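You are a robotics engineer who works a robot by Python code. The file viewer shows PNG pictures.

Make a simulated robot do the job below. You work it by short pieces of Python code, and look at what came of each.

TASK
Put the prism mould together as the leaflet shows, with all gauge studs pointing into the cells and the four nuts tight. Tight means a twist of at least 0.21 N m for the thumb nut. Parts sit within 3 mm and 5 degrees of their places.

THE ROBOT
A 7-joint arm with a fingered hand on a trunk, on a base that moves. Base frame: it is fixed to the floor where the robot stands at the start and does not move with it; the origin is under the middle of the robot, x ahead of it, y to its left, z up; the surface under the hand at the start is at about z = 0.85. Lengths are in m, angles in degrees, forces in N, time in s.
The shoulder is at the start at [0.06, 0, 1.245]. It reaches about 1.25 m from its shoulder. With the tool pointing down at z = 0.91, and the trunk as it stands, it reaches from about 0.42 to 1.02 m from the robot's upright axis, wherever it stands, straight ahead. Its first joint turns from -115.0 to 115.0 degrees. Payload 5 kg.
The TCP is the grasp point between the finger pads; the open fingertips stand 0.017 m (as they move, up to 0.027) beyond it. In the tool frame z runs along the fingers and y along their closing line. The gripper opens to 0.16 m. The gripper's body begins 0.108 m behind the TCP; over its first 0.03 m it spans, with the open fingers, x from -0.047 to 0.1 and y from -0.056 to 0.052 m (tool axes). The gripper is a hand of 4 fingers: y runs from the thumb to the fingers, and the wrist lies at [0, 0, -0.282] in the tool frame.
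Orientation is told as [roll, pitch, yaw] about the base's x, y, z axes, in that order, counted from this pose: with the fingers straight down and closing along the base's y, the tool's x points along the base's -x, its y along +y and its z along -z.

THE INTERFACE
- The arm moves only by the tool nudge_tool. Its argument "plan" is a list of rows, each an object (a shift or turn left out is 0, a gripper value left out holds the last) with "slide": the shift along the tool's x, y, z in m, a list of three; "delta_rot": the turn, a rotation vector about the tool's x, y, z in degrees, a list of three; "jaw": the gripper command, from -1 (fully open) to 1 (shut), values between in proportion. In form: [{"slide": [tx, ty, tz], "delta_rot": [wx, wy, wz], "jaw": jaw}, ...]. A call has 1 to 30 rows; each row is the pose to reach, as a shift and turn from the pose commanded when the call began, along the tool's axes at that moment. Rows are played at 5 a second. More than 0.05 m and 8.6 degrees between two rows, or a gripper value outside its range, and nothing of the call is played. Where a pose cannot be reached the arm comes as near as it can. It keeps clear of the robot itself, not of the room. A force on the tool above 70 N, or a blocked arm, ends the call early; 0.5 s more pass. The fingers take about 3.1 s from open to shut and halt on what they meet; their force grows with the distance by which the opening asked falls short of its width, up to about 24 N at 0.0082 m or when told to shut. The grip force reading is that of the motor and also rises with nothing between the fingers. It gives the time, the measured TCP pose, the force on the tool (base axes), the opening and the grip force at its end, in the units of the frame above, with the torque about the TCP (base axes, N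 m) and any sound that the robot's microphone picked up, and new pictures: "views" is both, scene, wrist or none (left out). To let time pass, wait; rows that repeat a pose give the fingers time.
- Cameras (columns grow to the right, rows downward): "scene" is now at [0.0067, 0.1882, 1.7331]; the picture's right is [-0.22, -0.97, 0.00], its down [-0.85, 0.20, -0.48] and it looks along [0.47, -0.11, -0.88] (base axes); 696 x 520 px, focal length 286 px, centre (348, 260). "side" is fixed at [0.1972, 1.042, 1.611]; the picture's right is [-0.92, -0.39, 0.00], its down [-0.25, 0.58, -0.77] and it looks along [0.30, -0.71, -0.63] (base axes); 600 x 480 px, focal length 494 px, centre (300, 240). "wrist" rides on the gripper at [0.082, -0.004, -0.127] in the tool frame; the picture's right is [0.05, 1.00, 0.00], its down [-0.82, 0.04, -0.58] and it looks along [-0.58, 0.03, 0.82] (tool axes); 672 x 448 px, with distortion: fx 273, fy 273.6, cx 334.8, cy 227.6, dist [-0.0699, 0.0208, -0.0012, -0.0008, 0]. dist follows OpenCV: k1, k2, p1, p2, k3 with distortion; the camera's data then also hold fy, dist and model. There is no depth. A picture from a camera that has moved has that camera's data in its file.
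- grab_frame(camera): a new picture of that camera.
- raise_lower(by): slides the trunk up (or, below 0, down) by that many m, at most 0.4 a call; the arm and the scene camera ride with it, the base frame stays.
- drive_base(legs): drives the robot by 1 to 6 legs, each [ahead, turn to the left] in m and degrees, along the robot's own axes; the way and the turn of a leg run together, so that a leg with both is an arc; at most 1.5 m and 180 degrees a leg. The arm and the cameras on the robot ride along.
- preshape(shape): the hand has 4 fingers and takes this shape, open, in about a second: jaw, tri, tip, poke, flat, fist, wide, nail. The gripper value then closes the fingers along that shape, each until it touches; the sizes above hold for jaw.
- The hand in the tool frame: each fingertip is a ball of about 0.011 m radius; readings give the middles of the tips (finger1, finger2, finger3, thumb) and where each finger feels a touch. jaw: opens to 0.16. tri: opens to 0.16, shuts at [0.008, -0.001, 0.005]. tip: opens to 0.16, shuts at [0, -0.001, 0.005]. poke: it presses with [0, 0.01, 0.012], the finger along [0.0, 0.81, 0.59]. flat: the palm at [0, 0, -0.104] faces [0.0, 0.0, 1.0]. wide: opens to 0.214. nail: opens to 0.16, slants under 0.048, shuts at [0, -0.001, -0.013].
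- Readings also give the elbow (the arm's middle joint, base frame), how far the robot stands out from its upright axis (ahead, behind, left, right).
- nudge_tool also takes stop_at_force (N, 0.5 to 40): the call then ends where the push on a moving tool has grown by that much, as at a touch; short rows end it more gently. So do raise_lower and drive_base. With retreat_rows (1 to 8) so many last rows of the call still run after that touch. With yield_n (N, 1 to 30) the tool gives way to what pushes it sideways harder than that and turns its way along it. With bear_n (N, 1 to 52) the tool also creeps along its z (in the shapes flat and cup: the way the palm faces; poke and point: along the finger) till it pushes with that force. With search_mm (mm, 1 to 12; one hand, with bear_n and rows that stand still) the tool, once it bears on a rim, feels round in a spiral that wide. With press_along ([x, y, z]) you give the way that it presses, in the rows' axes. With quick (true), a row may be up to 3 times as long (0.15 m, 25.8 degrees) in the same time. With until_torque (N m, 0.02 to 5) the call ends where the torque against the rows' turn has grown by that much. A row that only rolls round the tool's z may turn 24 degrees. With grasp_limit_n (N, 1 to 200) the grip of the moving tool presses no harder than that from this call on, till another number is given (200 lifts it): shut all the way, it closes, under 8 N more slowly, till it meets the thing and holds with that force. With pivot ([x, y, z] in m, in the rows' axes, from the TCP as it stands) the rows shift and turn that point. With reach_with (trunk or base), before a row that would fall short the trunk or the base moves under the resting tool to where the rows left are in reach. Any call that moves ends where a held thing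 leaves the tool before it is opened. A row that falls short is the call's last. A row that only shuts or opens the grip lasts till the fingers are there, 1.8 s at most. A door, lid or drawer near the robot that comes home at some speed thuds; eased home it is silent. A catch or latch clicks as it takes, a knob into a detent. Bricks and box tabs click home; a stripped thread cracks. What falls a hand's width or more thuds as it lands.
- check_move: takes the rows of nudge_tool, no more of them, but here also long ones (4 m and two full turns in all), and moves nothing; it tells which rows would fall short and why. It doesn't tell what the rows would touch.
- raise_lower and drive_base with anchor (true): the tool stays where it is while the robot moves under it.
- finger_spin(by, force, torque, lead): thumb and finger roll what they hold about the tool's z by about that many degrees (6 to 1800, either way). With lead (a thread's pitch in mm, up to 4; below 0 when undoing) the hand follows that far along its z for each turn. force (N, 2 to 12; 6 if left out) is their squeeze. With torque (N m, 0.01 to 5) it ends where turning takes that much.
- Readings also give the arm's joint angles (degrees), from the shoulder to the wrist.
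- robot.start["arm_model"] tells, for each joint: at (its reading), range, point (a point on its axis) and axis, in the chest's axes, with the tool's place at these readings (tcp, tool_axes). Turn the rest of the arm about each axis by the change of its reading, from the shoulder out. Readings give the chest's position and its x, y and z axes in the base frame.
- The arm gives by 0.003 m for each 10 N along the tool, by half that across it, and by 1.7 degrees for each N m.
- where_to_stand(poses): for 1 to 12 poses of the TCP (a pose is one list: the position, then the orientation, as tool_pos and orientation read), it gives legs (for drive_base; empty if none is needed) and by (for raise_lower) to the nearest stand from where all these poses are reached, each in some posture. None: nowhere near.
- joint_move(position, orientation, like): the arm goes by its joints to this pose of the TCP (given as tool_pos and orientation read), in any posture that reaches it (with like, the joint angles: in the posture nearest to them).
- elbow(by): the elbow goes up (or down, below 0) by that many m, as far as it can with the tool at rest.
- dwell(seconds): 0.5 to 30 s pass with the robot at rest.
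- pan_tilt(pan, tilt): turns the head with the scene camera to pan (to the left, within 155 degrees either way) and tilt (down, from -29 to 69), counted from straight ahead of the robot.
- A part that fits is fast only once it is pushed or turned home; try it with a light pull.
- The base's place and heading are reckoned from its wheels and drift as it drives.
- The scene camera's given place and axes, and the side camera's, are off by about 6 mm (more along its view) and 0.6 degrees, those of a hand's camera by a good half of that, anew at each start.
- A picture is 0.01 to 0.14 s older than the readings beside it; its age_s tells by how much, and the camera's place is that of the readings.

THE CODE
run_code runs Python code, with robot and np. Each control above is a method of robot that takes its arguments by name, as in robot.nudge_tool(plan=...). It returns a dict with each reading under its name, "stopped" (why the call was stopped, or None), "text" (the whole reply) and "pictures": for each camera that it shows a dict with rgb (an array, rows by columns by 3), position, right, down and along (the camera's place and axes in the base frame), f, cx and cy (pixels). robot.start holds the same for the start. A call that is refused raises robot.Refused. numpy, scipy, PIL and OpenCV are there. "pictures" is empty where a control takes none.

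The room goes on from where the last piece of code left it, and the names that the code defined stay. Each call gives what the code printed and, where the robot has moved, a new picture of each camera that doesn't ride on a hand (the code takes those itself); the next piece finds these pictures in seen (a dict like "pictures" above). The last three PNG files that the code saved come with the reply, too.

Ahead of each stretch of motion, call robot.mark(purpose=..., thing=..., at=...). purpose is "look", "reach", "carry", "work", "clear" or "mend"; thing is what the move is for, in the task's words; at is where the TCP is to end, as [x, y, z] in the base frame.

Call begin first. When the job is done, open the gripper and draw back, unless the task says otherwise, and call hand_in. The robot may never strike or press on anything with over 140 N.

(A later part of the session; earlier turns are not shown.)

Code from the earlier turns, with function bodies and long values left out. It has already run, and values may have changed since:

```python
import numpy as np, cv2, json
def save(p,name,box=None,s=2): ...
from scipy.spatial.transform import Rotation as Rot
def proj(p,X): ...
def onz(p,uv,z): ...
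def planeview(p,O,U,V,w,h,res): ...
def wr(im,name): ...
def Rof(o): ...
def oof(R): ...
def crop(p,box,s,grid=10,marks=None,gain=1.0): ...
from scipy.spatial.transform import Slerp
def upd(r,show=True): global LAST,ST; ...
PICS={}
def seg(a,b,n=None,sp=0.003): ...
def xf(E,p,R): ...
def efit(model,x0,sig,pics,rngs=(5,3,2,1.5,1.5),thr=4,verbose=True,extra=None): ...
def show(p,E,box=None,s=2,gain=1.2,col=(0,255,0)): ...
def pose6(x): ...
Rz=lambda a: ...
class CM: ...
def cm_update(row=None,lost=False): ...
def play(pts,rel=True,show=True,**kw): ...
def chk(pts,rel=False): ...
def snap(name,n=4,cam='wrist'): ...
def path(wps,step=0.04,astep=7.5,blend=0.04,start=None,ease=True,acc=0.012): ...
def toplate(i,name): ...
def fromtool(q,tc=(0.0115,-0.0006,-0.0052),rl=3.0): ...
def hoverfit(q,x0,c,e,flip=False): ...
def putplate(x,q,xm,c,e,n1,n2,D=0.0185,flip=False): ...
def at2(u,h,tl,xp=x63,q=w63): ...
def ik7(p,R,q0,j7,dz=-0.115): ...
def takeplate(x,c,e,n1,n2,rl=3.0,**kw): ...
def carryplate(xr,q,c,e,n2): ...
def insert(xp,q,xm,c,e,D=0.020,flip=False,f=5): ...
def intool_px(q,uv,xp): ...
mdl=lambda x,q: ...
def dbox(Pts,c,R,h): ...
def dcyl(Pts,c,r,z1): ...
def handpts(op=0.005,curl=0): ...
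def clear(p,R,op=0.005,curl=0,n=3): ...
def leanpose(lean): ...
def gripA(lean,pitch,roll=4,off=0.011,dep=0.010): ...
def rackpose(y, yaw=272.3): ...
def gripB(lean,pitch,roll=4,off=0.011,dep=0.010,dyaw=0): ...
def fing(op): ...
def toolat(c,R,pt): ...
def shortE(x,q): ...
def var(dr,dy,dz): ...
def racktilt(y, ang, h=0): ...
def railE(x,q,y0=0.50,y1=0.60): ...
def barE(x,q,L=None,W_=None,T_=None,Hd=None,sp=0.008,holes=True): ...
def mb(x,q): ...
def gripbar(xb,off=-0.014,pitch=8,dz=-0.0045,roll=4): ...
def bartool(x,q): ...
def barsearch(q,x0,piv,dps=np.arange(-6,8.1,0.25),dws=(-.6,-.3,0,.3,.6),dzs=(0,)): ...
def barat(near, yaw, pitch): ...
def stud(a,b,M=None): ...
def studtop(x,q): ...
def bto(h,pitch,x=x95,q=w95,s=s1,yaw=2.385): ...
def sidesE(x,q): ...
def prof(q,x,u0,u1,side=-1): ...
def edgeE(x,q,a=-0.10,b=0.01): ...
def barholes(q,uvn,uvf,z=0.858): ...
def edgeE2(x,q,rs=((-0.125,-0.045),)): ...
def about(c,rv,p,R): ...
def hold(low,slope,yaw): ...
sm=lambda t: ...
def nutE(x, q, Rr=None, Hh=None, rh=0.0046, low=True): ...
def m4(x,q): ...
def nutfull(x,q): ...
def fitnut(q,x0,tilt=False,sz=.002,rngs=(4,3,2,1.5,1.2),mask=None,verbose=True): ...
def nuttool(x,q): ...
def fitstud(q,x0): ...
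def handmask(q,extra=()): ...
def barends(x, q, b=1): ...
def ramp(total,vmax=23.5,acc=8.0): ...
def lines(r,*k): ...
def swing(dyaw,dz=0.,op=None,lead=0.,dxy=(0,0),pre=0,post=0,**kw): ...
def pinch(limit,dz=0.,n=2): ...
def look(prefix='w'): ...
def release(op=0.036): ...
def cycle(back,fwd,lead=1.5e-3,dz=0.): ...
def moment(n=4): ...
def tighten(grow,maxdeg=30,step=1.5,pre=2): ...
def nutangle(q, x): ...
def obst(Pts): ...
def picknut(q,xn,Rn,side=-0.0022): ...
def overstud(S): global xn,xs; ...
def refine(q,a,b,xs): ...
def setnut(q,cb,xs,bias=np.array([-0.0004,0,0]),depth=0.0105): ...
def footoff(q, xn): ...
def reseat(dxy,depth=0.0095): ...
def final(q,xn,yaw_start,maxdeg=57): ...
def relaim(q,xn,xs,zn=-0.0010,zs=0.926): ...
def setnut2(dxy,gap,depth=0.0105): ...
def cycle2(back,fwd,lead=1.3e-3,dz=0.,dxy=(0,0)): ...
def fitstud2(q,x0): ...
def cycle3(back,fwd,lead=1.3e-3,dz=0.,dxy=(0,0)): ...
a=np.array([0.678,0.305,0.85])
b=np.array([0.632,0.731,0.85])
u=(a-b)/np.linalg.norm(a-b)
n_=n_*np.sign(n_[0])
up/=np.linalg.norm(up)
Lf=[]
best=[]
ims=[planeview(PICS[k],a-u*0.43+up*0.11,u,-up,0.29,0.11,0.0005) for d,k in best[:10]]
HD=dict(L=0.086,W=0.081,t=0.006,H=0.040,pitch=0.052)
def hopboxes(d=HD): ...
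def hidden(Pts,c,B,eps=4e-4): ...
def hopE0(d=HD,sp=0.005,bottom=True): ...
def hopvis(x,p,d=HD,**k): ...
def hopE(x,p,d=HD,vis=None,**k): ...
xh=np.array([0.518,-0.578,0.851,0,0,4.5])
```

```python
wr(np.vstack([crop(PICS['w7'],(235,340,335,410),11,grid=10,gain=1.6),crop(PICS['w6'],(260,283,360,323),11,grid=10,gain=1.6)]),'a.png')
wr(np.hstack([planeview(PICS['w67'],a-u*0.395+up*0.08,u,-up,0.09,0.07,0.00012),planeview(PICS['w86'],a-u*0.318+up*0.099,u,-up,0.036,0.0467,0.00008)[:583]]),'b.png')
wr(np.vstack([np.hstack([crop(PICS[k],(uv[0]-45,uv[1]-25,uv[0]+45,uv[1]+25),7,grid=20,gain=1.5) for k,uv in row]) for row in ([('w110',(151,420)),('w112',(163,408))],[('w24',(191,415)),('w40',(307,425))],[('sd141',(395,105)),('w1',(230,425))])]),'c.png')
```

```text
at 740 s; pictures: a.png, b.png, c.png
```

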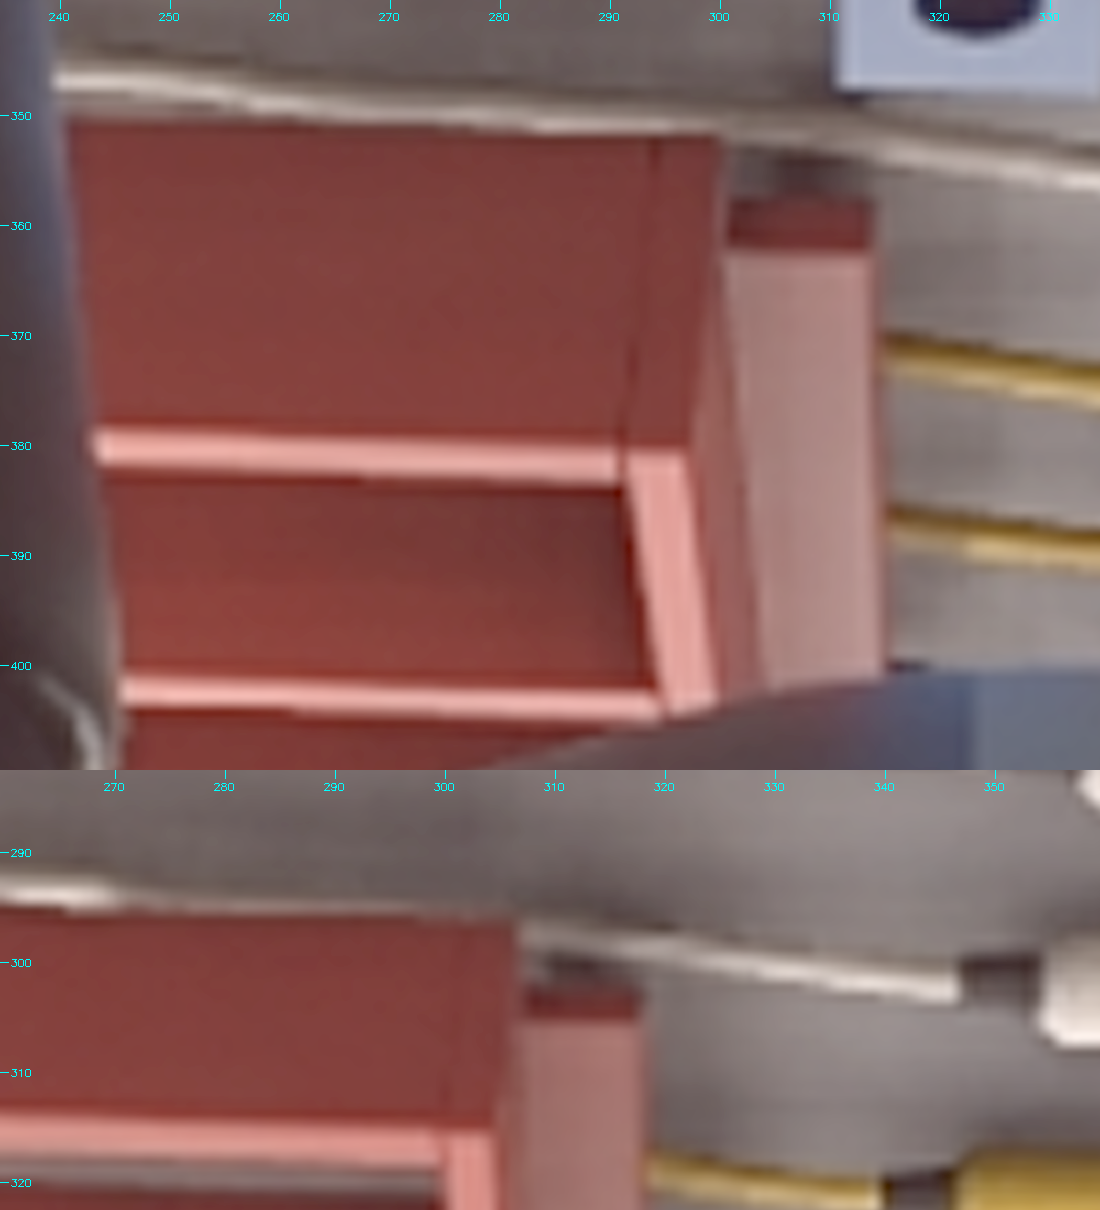

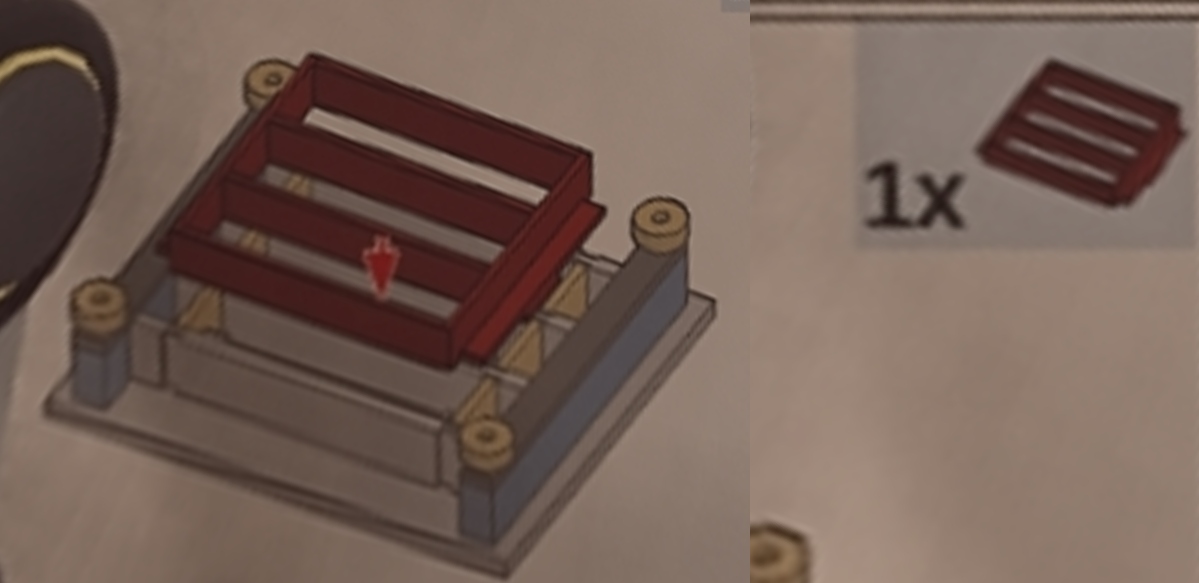

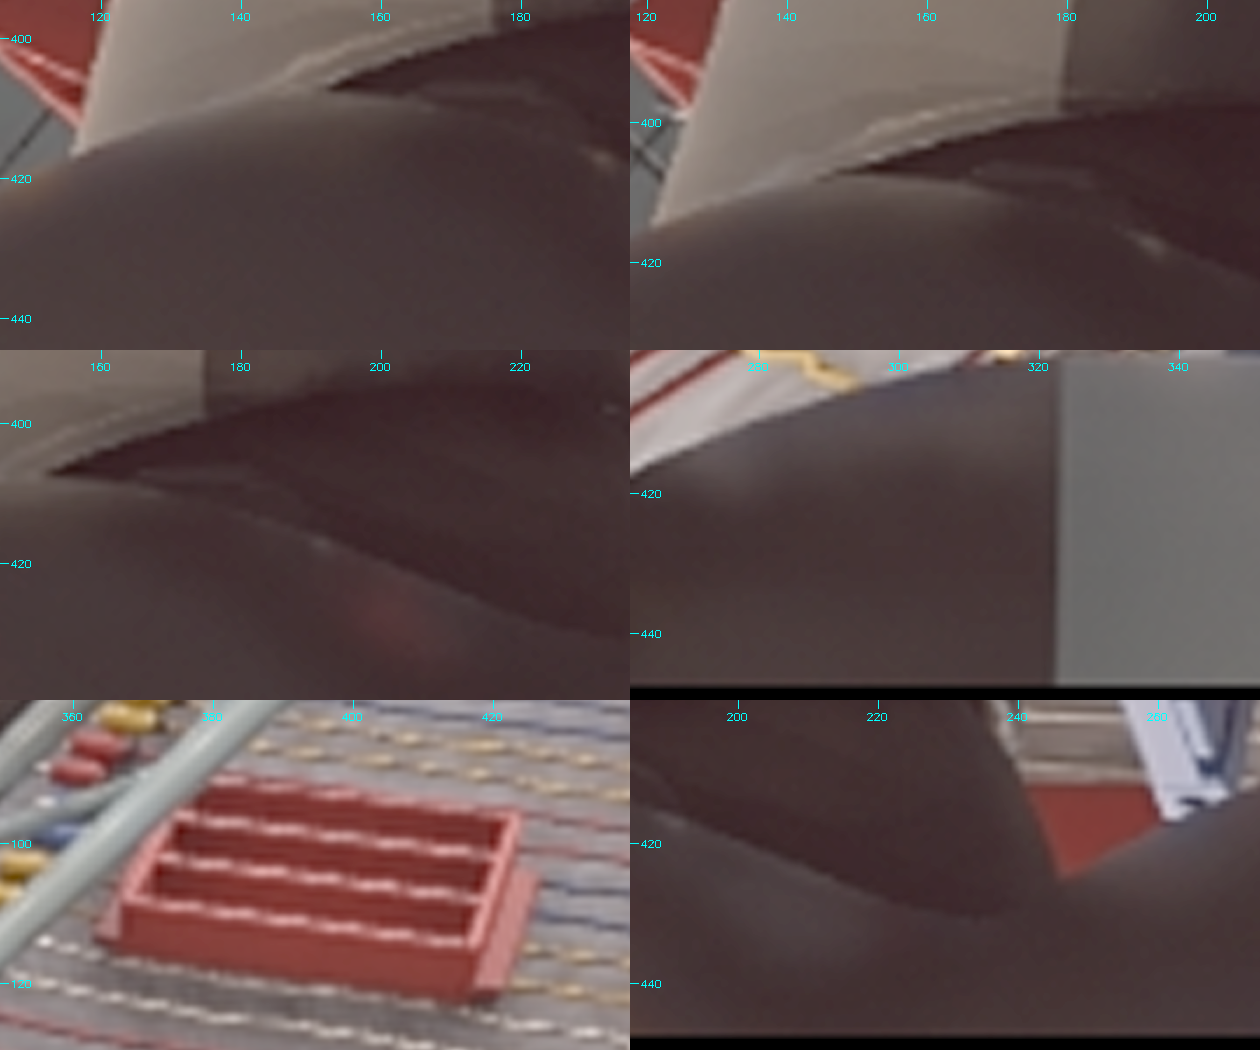

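```python
HD['H']=0.030
def redmask(p,grow=3):
    a=p['rgb'].astype(float); m=((a[...,0]>1.28*a[...,1])&(a[...,0]>1.28*a[...,2])&(a[...,0]>70)&(abs(a[...,1]-a[...,2])<0.25*a[...,1])).astype(np.uint8)
    return cv2.dilate(m,np.ones((2*grow+1,2*grow+1),np.uint8))==0
def fithop(pics,x0,sig=(.004,.004,.002,.3,.3,2),rngs=(4,3,2,1.5,1.2),masks=None,**k):
    ps=[]
    for i,p in enumerate(pics):
        p2=dict(p); p2['mask']=redmask(p) if masks is None else masks[i]; p2['vis']=hopvis(np.array(x0,float),p,**k); ps.append(p2)
    return efit(lambda x,p:hopE(x,p,vis=p['vis'],**k),x0,sig,ps,rngs=rngs,thr=4)
x0=[0.5185,-0.580,0.861,0,0,4.7]
for k in ('w33','w6','w7','s53'): xk=fithop([PICS[k]],x0,rngs=(2.5,2,1.5,1.2))
xh=fithop([PICS[k] for k in ('w33','w6','w7')],x0,rngs=(2.5,2,1.5,1.2))
wr(show(PICS['w6'],hopE(xh,PICS['w6']),(210,280,340,400),s=7,gain=1.3),'b.png')
for k,uv in (('w7',(307,355.5)),('w6',(311,300.5))):
    P_=onz(PICS[k],np.array([uv],float),0.85)[0]; print(k,(pose6(xh)[1].T@(P_-xh[:3])).round(4))
wr(planeview(PICS['w67'],a-u*0.345+up*0.06,u,-up,0.03,0.03,0.00003),'a.png')
```

```text
fit [ 0.5186 -0.5799  0.8596 -0.0127  0.0347  4.4386] 
 sd [0.0003 0.0001 0.0003 0.1018 0.1437 0.0684] n 160 med 0.14 inl 0.91
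fit [ 0.5167 -0.5849  0.8588 -0.4492  0.1326  4.182 ] 
 sd [0.0001 0.001  0.0006 0.1249 0.1363 0.1396] n 241 med 0.16 inl 0.99
fit [ 0.5175 -0.5813  0.8603  0.0206  0.1723  4.1627] 
 sd [0.0002 0.001  0.0003 0.1322 0.136  0.2154] n 88 med 0.17 inl 0.89
fit [ 0.5182 -0.5827  0.86    0.0056  0.1562  4.4156] 
 sd [0.0009 0.0013 0.0012 0.122  0.1636 0.1904] n 435 med 0.13 inl 0.88
fit [ 0.5167 -0.5797  0.8616 -0.0907  0.5229  4.2682] 
 sd [0.0001 0.0001 0.0001 0.0553 0.0791 0.057 ] n 481 med 0.28 inl 0.84
w7 [ 0.0925  0.0531 -0.0107]
w6 [ 0.0904  0.0579 -0.0107]
at 740 s; pictures: b.png, a.png
```

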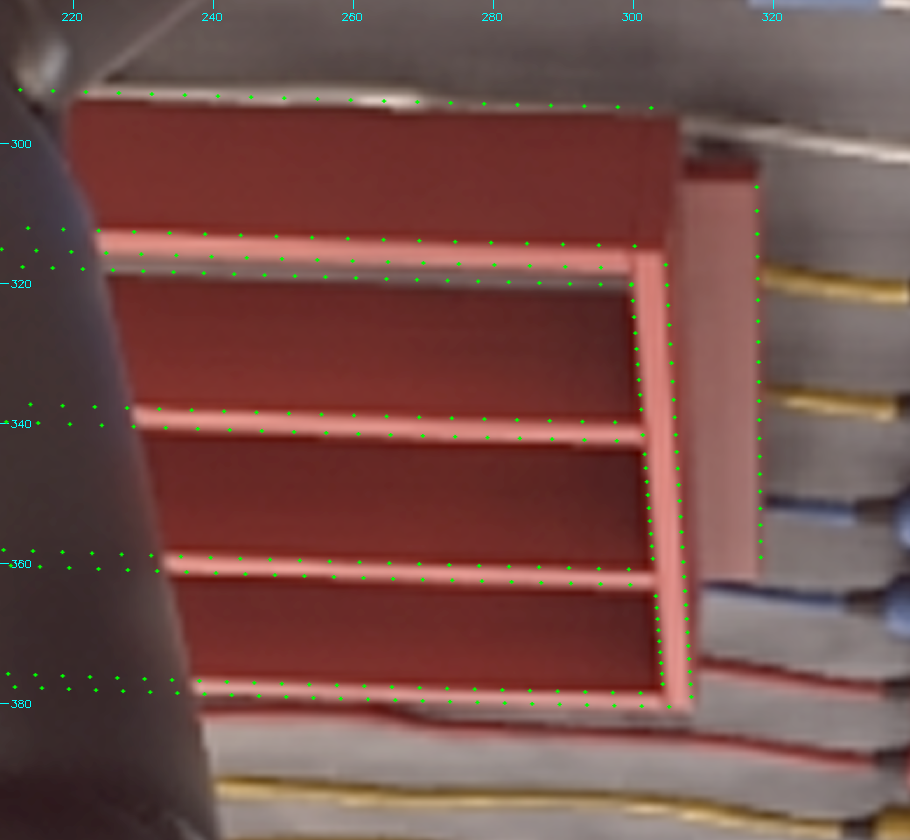

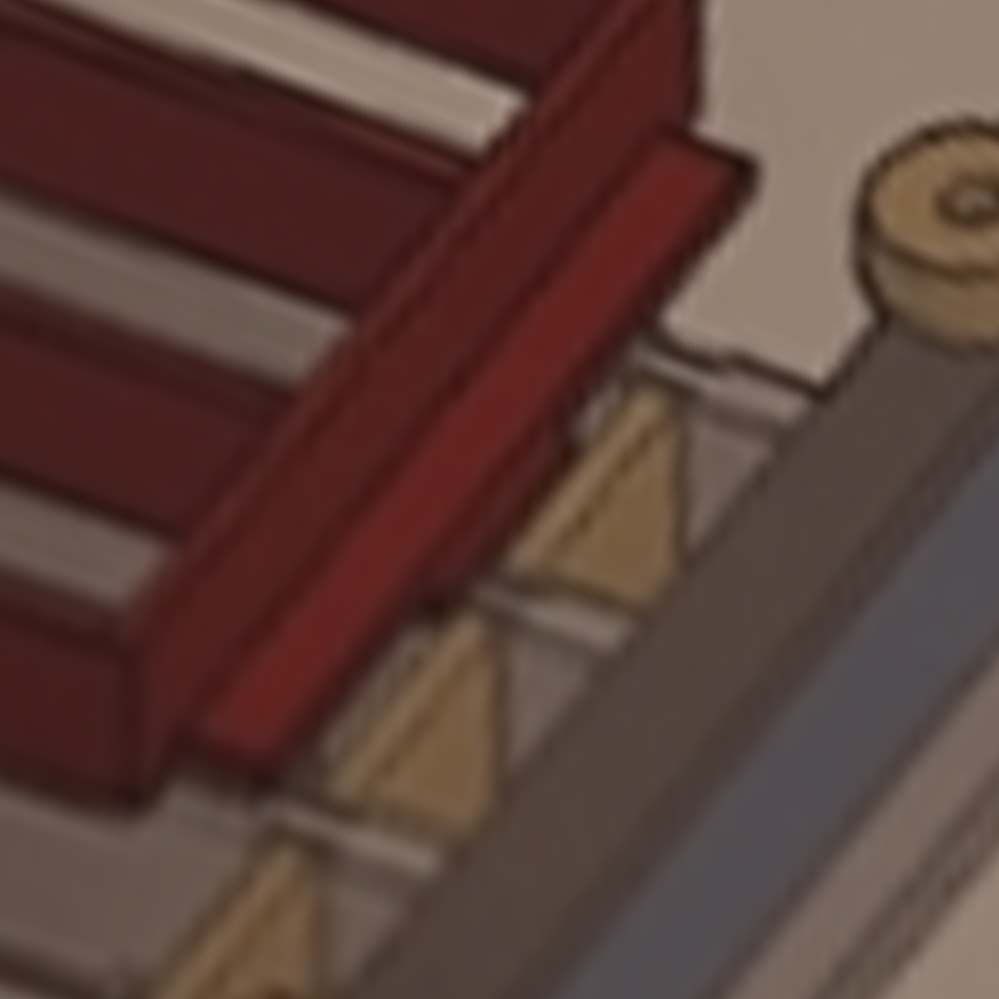

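```python
xh=np.array([0.5183,-0.5805,0.860,0,0,4.4])
Rg=Rz(xh[5]-180)@Rof([1.5,0,0]); pg=xh[:3]+[0,0,0.030-0.007]-Rg@[0,-0.001,0]; ph=pg+[0,0,0.045]
p0,Rs_=CM.p.copy(),CM.R.copy(); p1=p0+[0.012,-0.004,0.05]
up_=path([(p0+[0,0,0.03],Rs_,0.038),(p1,Rs_,0.038)],step=0.03,blend=0.02,start=(p0,Rs_),acc=0.02)
wps=[(np.array([0.50,0.03,0.99]),Rof([0,0,-141]),0.068),(np.array([0.545,-0.30,0.99]),Rof([0.5,0,-160]),0.068),(np.r_[ph[:2]+[0.003,0.02],0.975],Rg,0.068),(ph,Rg,0.068)]
fl=path(wps,step=0.048,blend=0.12,start=(p1,Rs_),acc=0.016)
print(len(up_),len(fl),chk(up_+fl))
assert 'every row' in chk(up_+fl)
robot.mark(purpose='clear',thing='thumb nut',at=p1.round(3).tolist())
r=release(0.038); print(r['opening'],lines(r,'touch'))
r=play(up_,rel=False); assert not r['stopped']
robot.mark(purpose='reach',thing='hopper',at=pg.round(3).tolist())
r=upd(robot.preshape(shape='jaw')); cm_update(None)
r=play(fl+[fl[-1]],rel=False); print(lines(r,'joint a','fingertips'))
q=look(); save(q,'a.png',s=2)
xh2=fithop([q],xh); wr(show(q,hopE(xh2,q),s=2,gain=1.2),'b.png')
```

```text
3 22 every row is in reach
0.0385 []
t 743.2 pos [0.338, 0.2233, 0.9795] ori [0.2, 0.4, -131.0] F [0.6, -0.9, 0.2] M [0.0, 0.03, -0.01] open 0.0386 grip 0.2 stopped None
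t 744.1 pos [0.3376, 0.2234, 0.9792] ori [0.3, 0.3, -131.0] F [0.3, -0.3, -0.6] M [-0.04, 0.01, 0.01] open 0.1588 grip 0.0 stopped None
t 749.1 pos [0.5158, -0.5804, 0.927] ori [1.2, 0.0, -175.9] F [-0.2, 0.0, 0.0] M [-0.01, -0.02, 0.02] open 0.0677 grip 0.0 stopped None
['fingertips: [[0.0301, 0.0447, 0.0058], [0.0, 0.0438, 0.0054], [-0.0299, 0.0448, 0.0066], [0.0008, -0.0464, 0.0036]]', 'joint angles: [27.5, 41.6, -36.6, 88.3, 26.9, 58.2, 14.8]']
fit [ 0.5182 -0.5777  0.8613 -0.0843  0.0288  4.3841] 
 sd [0.     0.     0.0001 0.0802 0.063  0.0278] n 383 med 0.32 inl 0.91
at 749 s; pictures: scene, side, a.png, b.png
```

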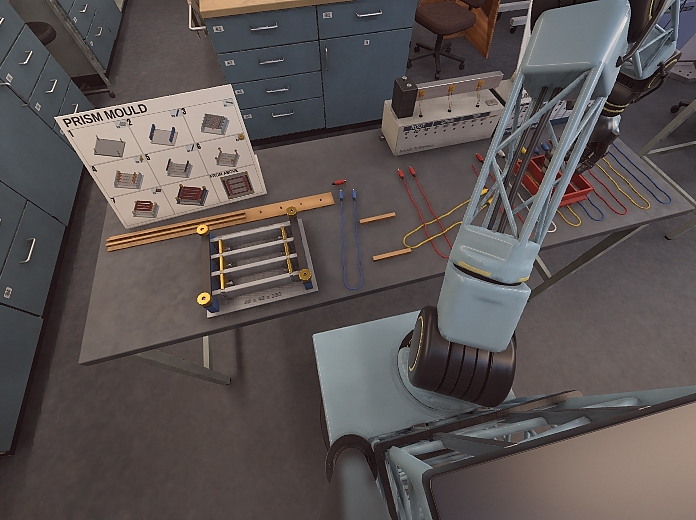

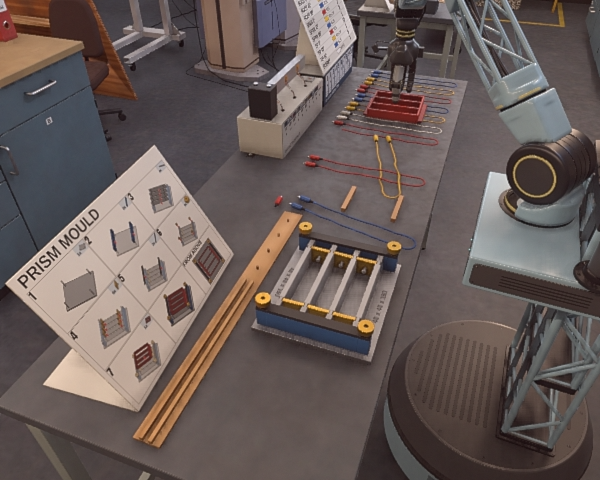

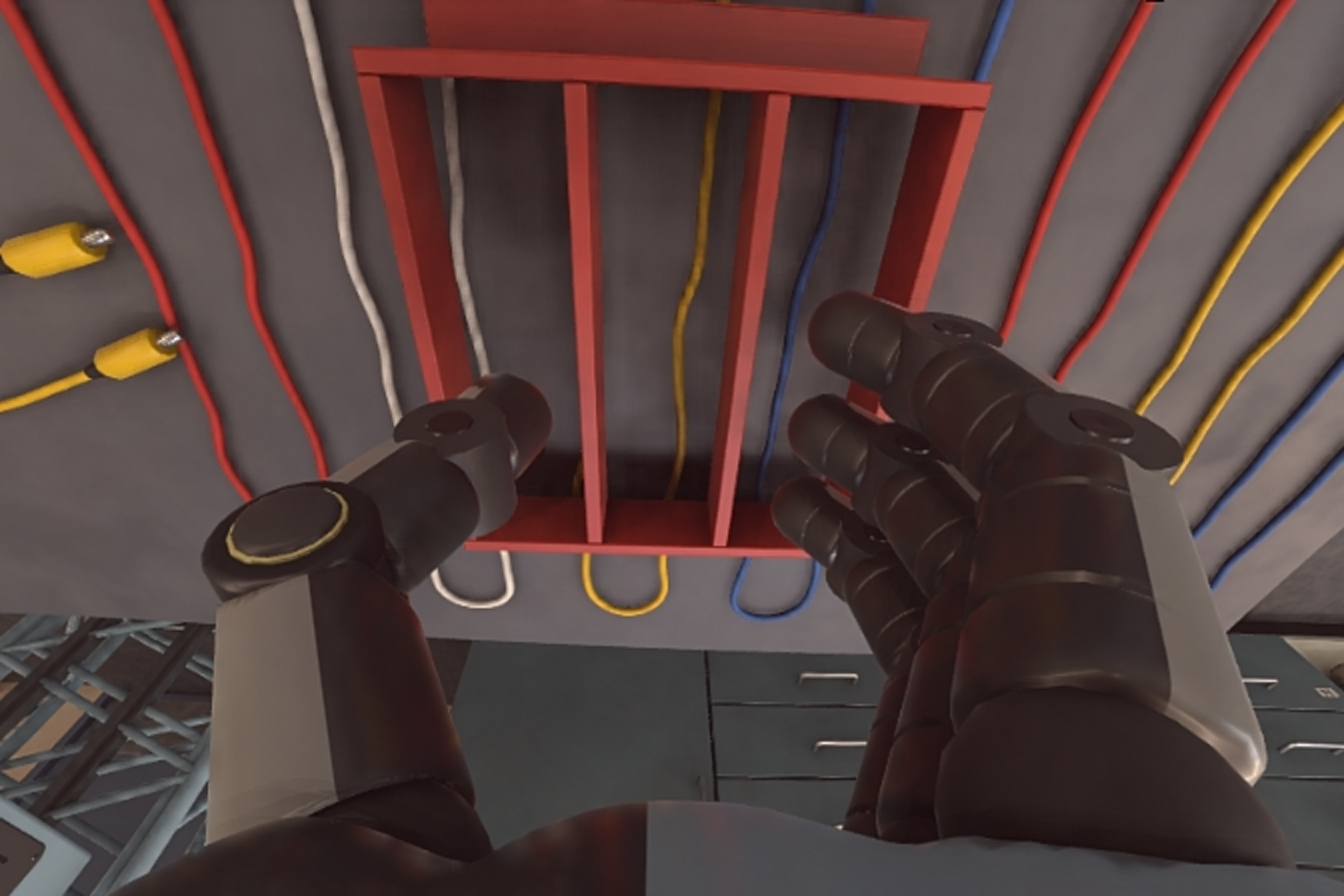

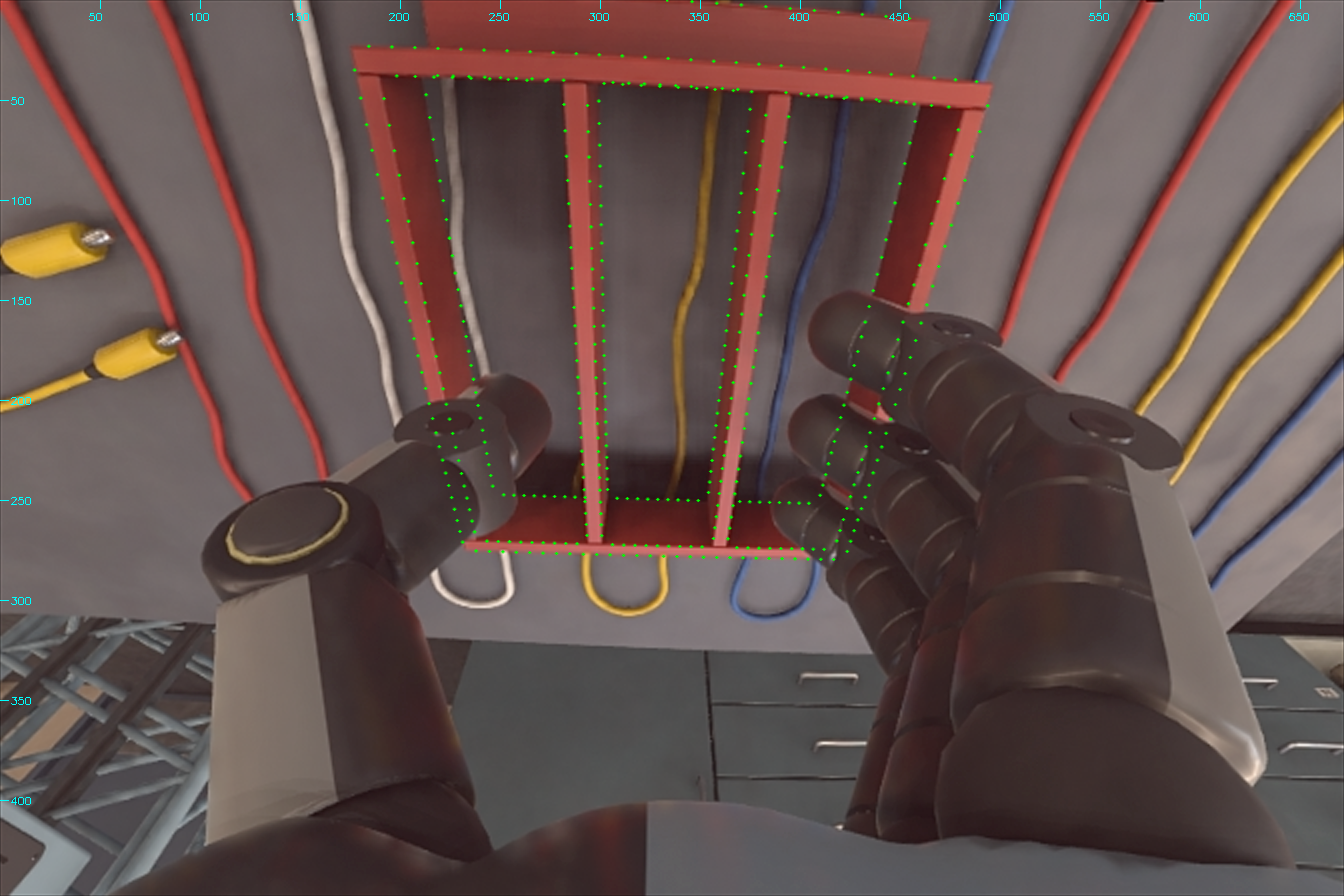

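```python
sM=snap('sM',6,'scene'); dM=snap('dM',6,'side')
def jawmask(q):
    mk=np.zeros((448,672),np.uint8); tp=q['tips']@q['Rt'].T+q['tcp']
    for i,sg in ((0,1),(1,1),(2,1),(3,-1)):
        for dy,dz,r2 in ((0,0,.0115),(0,.005,.009),(.005,-.008,.013),(.010,-.016,.0145),(.015,-.026,.017),(.02,-.04,.018),(.024,-.056,.02)):
            c=tp[i]+q['Rt']@[0,sg*dy,dz]; uv=proj(q,c); cv2.circle(mk,(int(uv[0]),int(uv[1])),int(273*r2/((c-q['position'])@q['along'])+3),1,-1)
    mk[330:]=1
    return mk>0
q2=dict(q); q2['mask']=jawmask(q); vis=hopvis(xh2,q)
mk=lambda x: dict(L=x[6],W=x[7],t=x[8],H=x[9],pitch=0.052)
xx=efit(lambda x,p:hopE(x,p,d=mk(x),vis=vis),np.r_[xh2,.086,.081,.006,.030],[.003,.003,.003,1,1,2,.002,.002,.001,.003],[q2],rngs=(2,1.5,1.2))
xh2=fithop([q],xh2,masks=[q2['mask']],sig=(.004,.004,.003,1,1,2),rngs=(2,1.5,1.2))
im=show(q,hopE(xx,q,d=mk(xx)),(150,0,520,320),s=3.5,gain=1.2); m_=cv2.resize(q2['mask'][:320,150:520].astype(np.uint8),(im.shape[1],im.shape[0]))>0; im[m_]=im[m_]*0.6; wr(im,'b.png')
print(q['tcp'],CM.p,oof(q['Rt']),oof(CM.R),(q['Rt'].T@(xh2[:3]+[0,0,.03]-q['tcp'])*1000).round(1))
wr(np.hstack([crop(sM,(185,195,335,325),5,gain=1.2,grid=0)[:640],crop(dM,(240,210,420,370),4,gain=1.2,grid=0)]),'a.png')
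```

```text
fit [ 0.5183 -0.5777  0.8615  0.0213  0.2373  4.342   0.0856  0.0809  0.0056  0.0297] 
 sd [0.0001 0.     0.0003 0.071  0.1067 0.0267 0.0001 0.0001 0.     0.0002] n 383 med 0.17 inl 0.95
fit [ 0.5182 -0.5777  0.8613 -0.0473  0.0732  4.379 ] 
 sd [0.     0.     0.0001 0.0853 0.06   0.0284] n 381 med 0.31 inl 0.9
[ 0.5177 -0.5804  0.9265] [ 0.5164 -0.5816  0.927 ] [   1.2381   -0.072  -175.8179] [   1.4323   -0.005  -175.7287] [ 0.8 -3.4 35.2]
at 749 s; pictures: b.png, a.png
```

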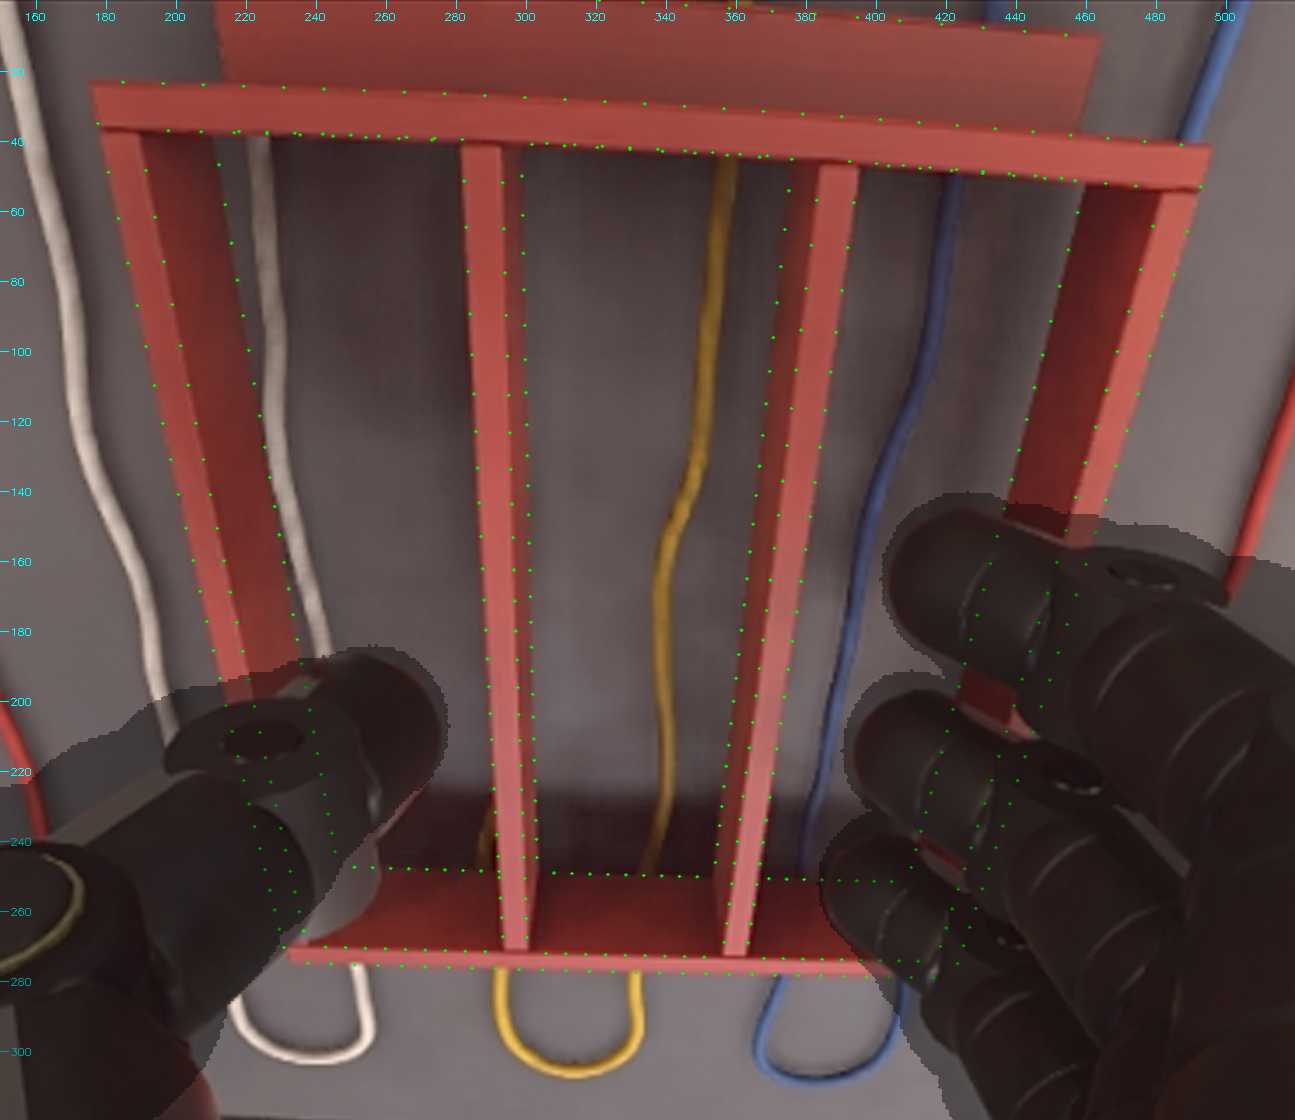

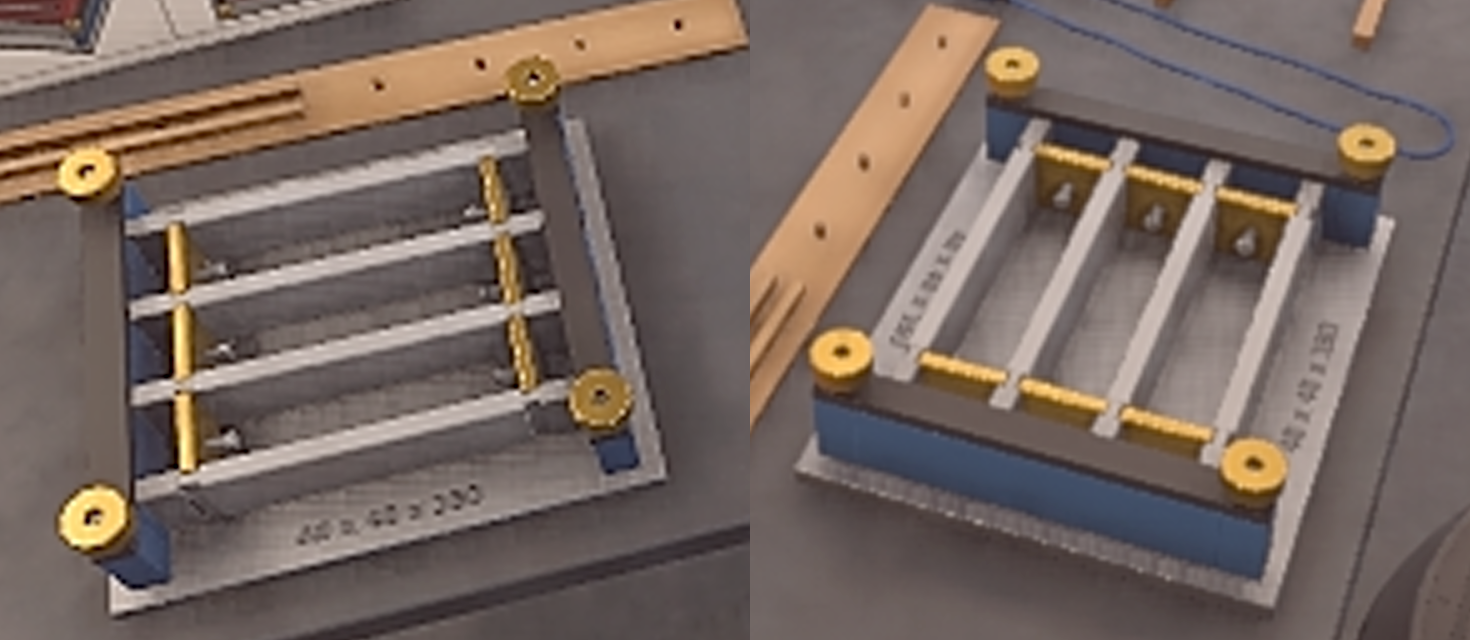

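```python
HD.update(L=0.0856,W=0.0809,t=0.0056,H=0.0298)
xh2=fithop([q],xh2,masks=[q2['mask']],sig=(.004,.004,.003,1,1,2),rngs=(2,1.5,1.2))
Rg=Rz(xh2[5]-180)@Rof([1.3,0,0]); pg=xh2[:3]+[0,0,0.030-0.0075]-Rg@[0,-0.001,0]
pts=path([(np.r_[pg[:2],pg[2]+0.028],Rg,0.068),(pg,Rg,0.068)],step=0.008,blend=0.005,acc=0.004)
r=play(pts+[pts[-1]],stop_at_force=5); print(lines(r,'touch')); assert not r['stopped']
q=look(); xh3=fithop([q],xh2,masks=[jawmask(q)],sig=(.004,.004,.003,1,1,2),rngs=(3,2,1.5,1.2))
print((q['Rt'].T@(xh3[:3]+[0,0,.03]-q['tcp'])*1000).round(1),q['tips'].round(4))
save(q,'a.png',s=2)
```

```text
fit [ 0.5183 -0.5777  0.8614  0.0094  0.2811  4.337 ] 
 sd [0.     0.     0.0001 0.071  0.0526 0.0263] n 384 med 0.18 inl 0.95
t 751.7 pos [0.5175, -0.5794, 0.8849] ori [1.2, 0.0, -175.9] F [0.6, 0.0, 0.5] M [0.03, 0.04, 0.0] open 0.0677 grip 0.1 stopped None
[]
fit [ 0.5179 -0.5785  0.8617  0.1306  0.2567  4.2979] 
 sd [0.     0.     0.     0.0512 0.0359 0.0223] n 368 med 0.19 inl 0.95
[ 0.2 -1.1 -6.5] [[ 0.0301  0.0447  0.0058]
 [ 0.      0.0438  0.0054]
 [-0.0299  0.0448  0.0066]
 [ 0.0008 -0.0464  0.0036]]
at 752 s; pictures: scene, side, a.png
```

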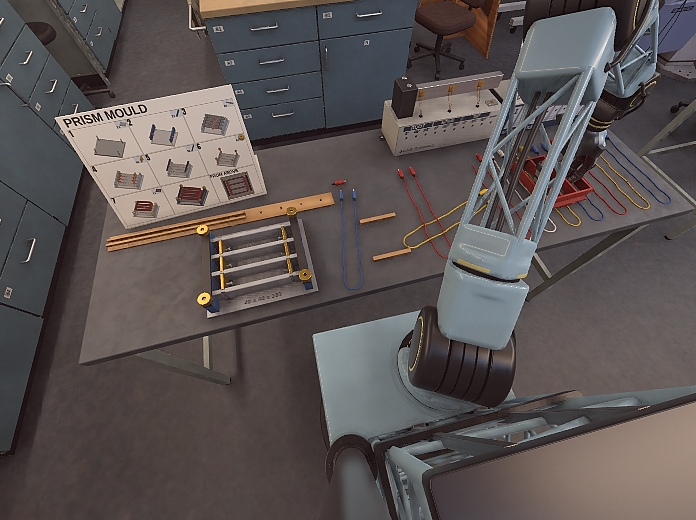

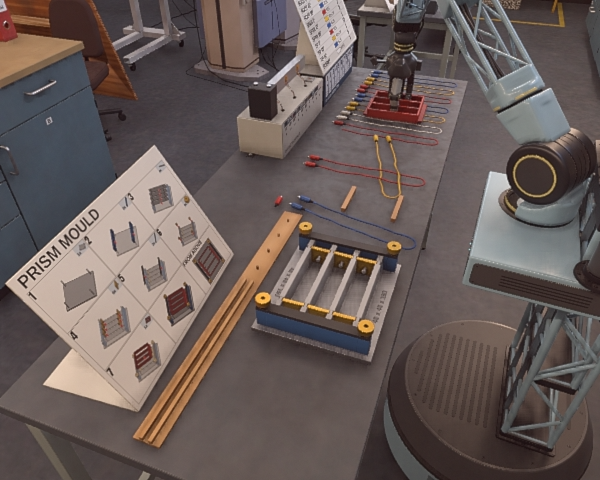

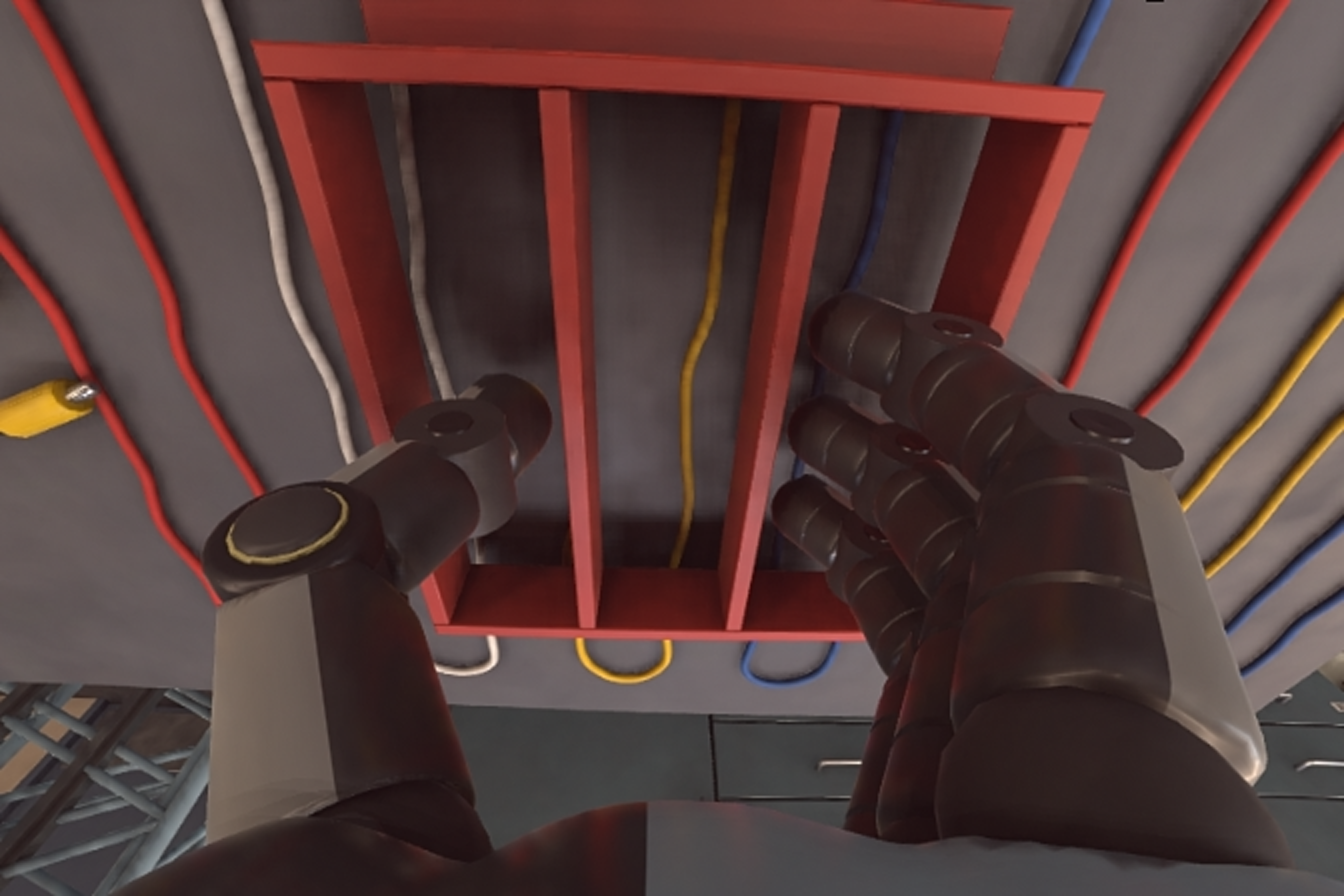

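```python
r=pinch(24,n=3); print(lines(r,'touch','fingertips','mean force'))
q=look(); xh3=fithop([q],xh3,masks=[jawmask(q)],sig=(.004,.004,.003,1,1,2),rngs=(3,2,1.5,1.2))
def hoptool(x,q):
    po,Ro=pose6(x); T=q['Rt'].T@(po+Ro@[0,0,.03]-q['tcp']); print('hopper top centre in tool',(T*1000).round(1),'tilt',np.round(x[3:5],2)); return q['Rt'].T@(po-q['tcp']),q['Rt'].T@Ro
HT=hoptool(xh3,q); save(q,'a.png',s=2)
```

```text
t 753.9 pos [0.5176, -0.5797, 0.8851] ori [1.2, 0.0, -175.9] F [-0.7, 0.6, 0.6] M [-0.03, 0.03, 0.01] open 0.0533 grip 24.7 stopped None
['mean force: [-0.06, 0.06, 0.02]', 'fingertips: [[0.0297, 0.0373, 0.0059], [-0.0002, 0.0369, 0.0057], [-0.0292, 0.0364, 0.0054], [0.0001, -0.0389, 0.0036]]', 'touch: [[0.0298, 0.0288, 0.0057], [0.0006, 0.0293, 0.0064], [-0.0305, 0.0289, 0.0061], [0.0, -0.0289, 0.0037]]']
fit [ 0.5179 -0.5788  0.8631  0.6862  0.2207  4.2142] 
 sd [0.     0.     0.     0.0532 0.0377 0.0229] n 311 med 0.17 inl 0.96
hopper top centre in tool [ 0.3 -0.8 -7.7] tilt [0.69 0.22]
at 754 s; pictures: scene, side, a.png
```

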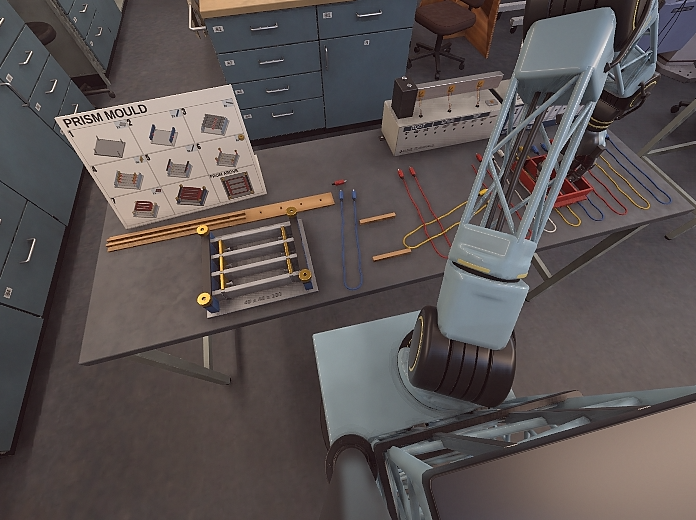

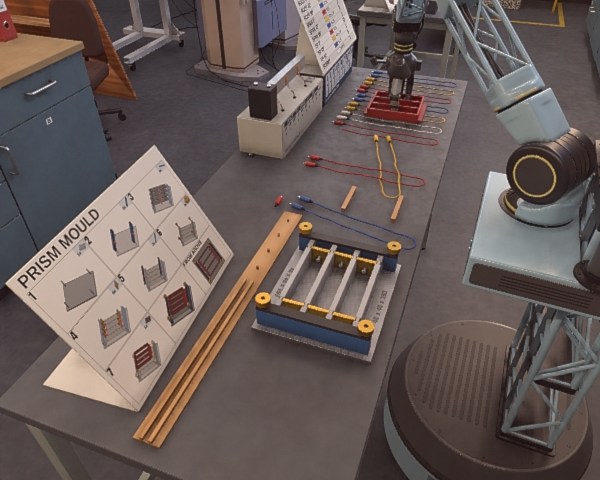

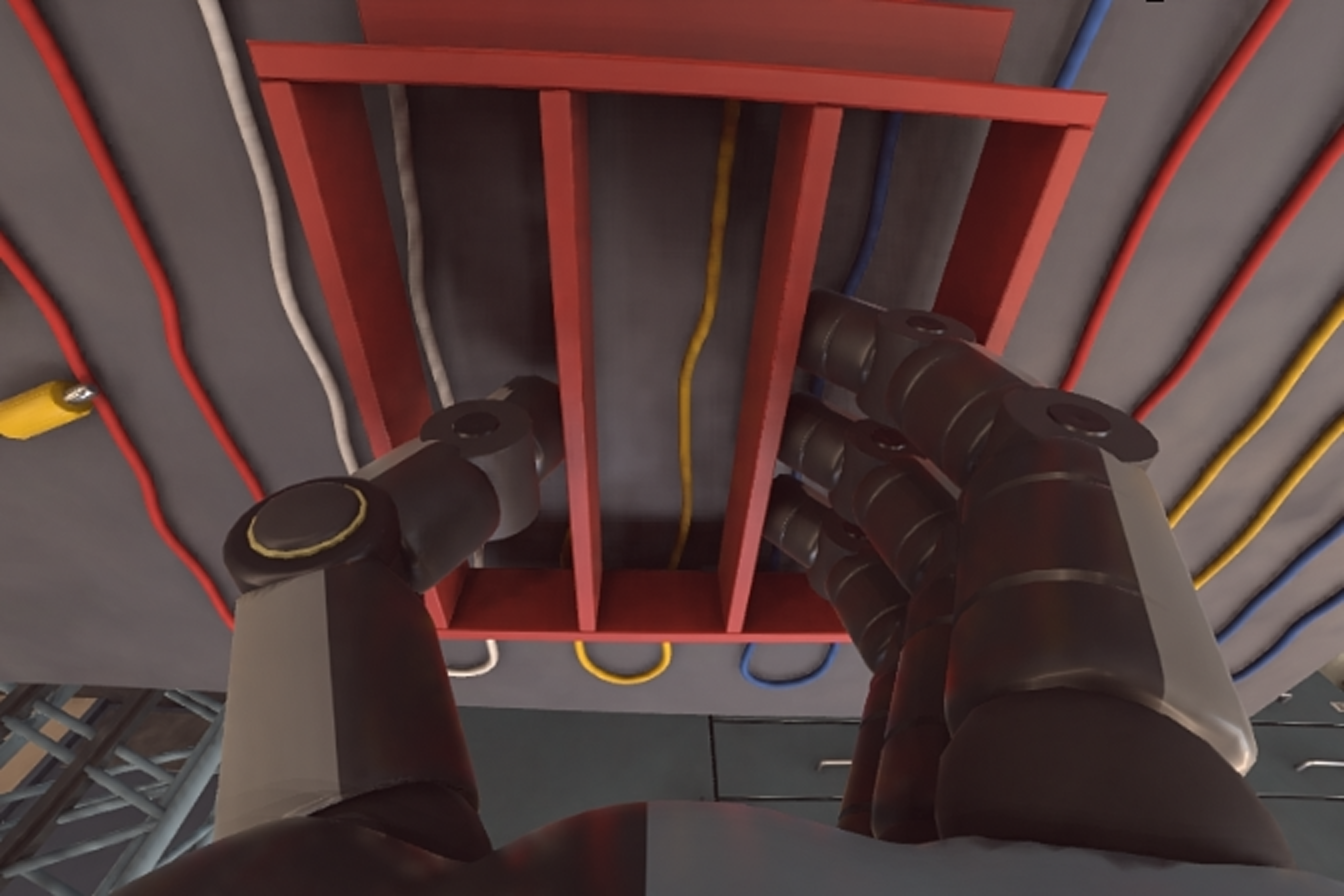

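```python
def hoptarget(pb,yaw,HT):
    Ro=Rz(yaw); Rt=Ro@HT[1].T; return np.array(pb)-Rt@HT[0],Rt
MC=np.array([0.4215,0.3487,0.9045])
pT,RT=hoptarget(MC+[0,0,0.025],92.3,HT); print(pT,oof(RT))
p0,Rs_=CM.p.copy(),CM.R.copy()
pre=[(p0+[0,0,d],Rs_) for d in (0.002,0.007,0.016,0.03)]
mid=lambda s: Slerp([0,1],Rot.from_matrix([Rs_,RT]))(s).as_matrix()
wps=[(np.r_[p0[:2]+[0,0.01],0.975],mid(0.01)),(np.array([0.56,-0.27,0.995]),mid(0.3)),(np.array([0.53,0.06,0.995]),mid(0.72)),(np.r_[pT[:2],0.993],RT),(pT,RT)]
body=path(wps,step=0.042,blend=0.07,start=pre[-1],acc=0.010)
pts=pre+body; print(len(pts),chk(pts))
def hopclear(p,R):
    E=np.vstack([hopE0(sp=.01)[:,:3],[[s*.094,y,-.011] for s in(-1,1) for y in(-.018,0,.018)]]); W_=(E@HT[1].T+HT[0])@R.T+p
    return min((round(float(v.min())*1000,1),k) for k,v in obst(W_).items())
print([(p.round(3).tolist(),hopclear(p,R)) for p,R,*o in pts[-11:]])
```

```text
[0.4226 0.3485 0.9519] [  1.887    0.1209 -87.8055]
33 every row is in reach
[([0.521, 0.076, 0.995], (55.7, 'fitted')), ([0.509, 0.116, 0.995], (29.0, 'fitted')), ([0.494, 0.155, 0.994], (27.0, 'fitted')), ([0.48, 0.195, 0.994], (37.7, 'fitted')), ([0.465, 0.234, 0.994], (37.4, 'fitted')), ([0.451, 0.273, 0.994], (37.1, 'fitted')), ([0.437, 0.31, 0.992], (35.7, 'fitted')), ([0.428, 0.335, 0.987], (33.2, 'fitted')), ([0.423, 0.347, 0.978], (33.7, 'fitted')), ([0.423, 0.348, 0.964], (22.4, 'bar')), ([0.423, 0.348, 0.952], (13.7, 'grey'))]
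at 754 s; pictures: scene, side
```

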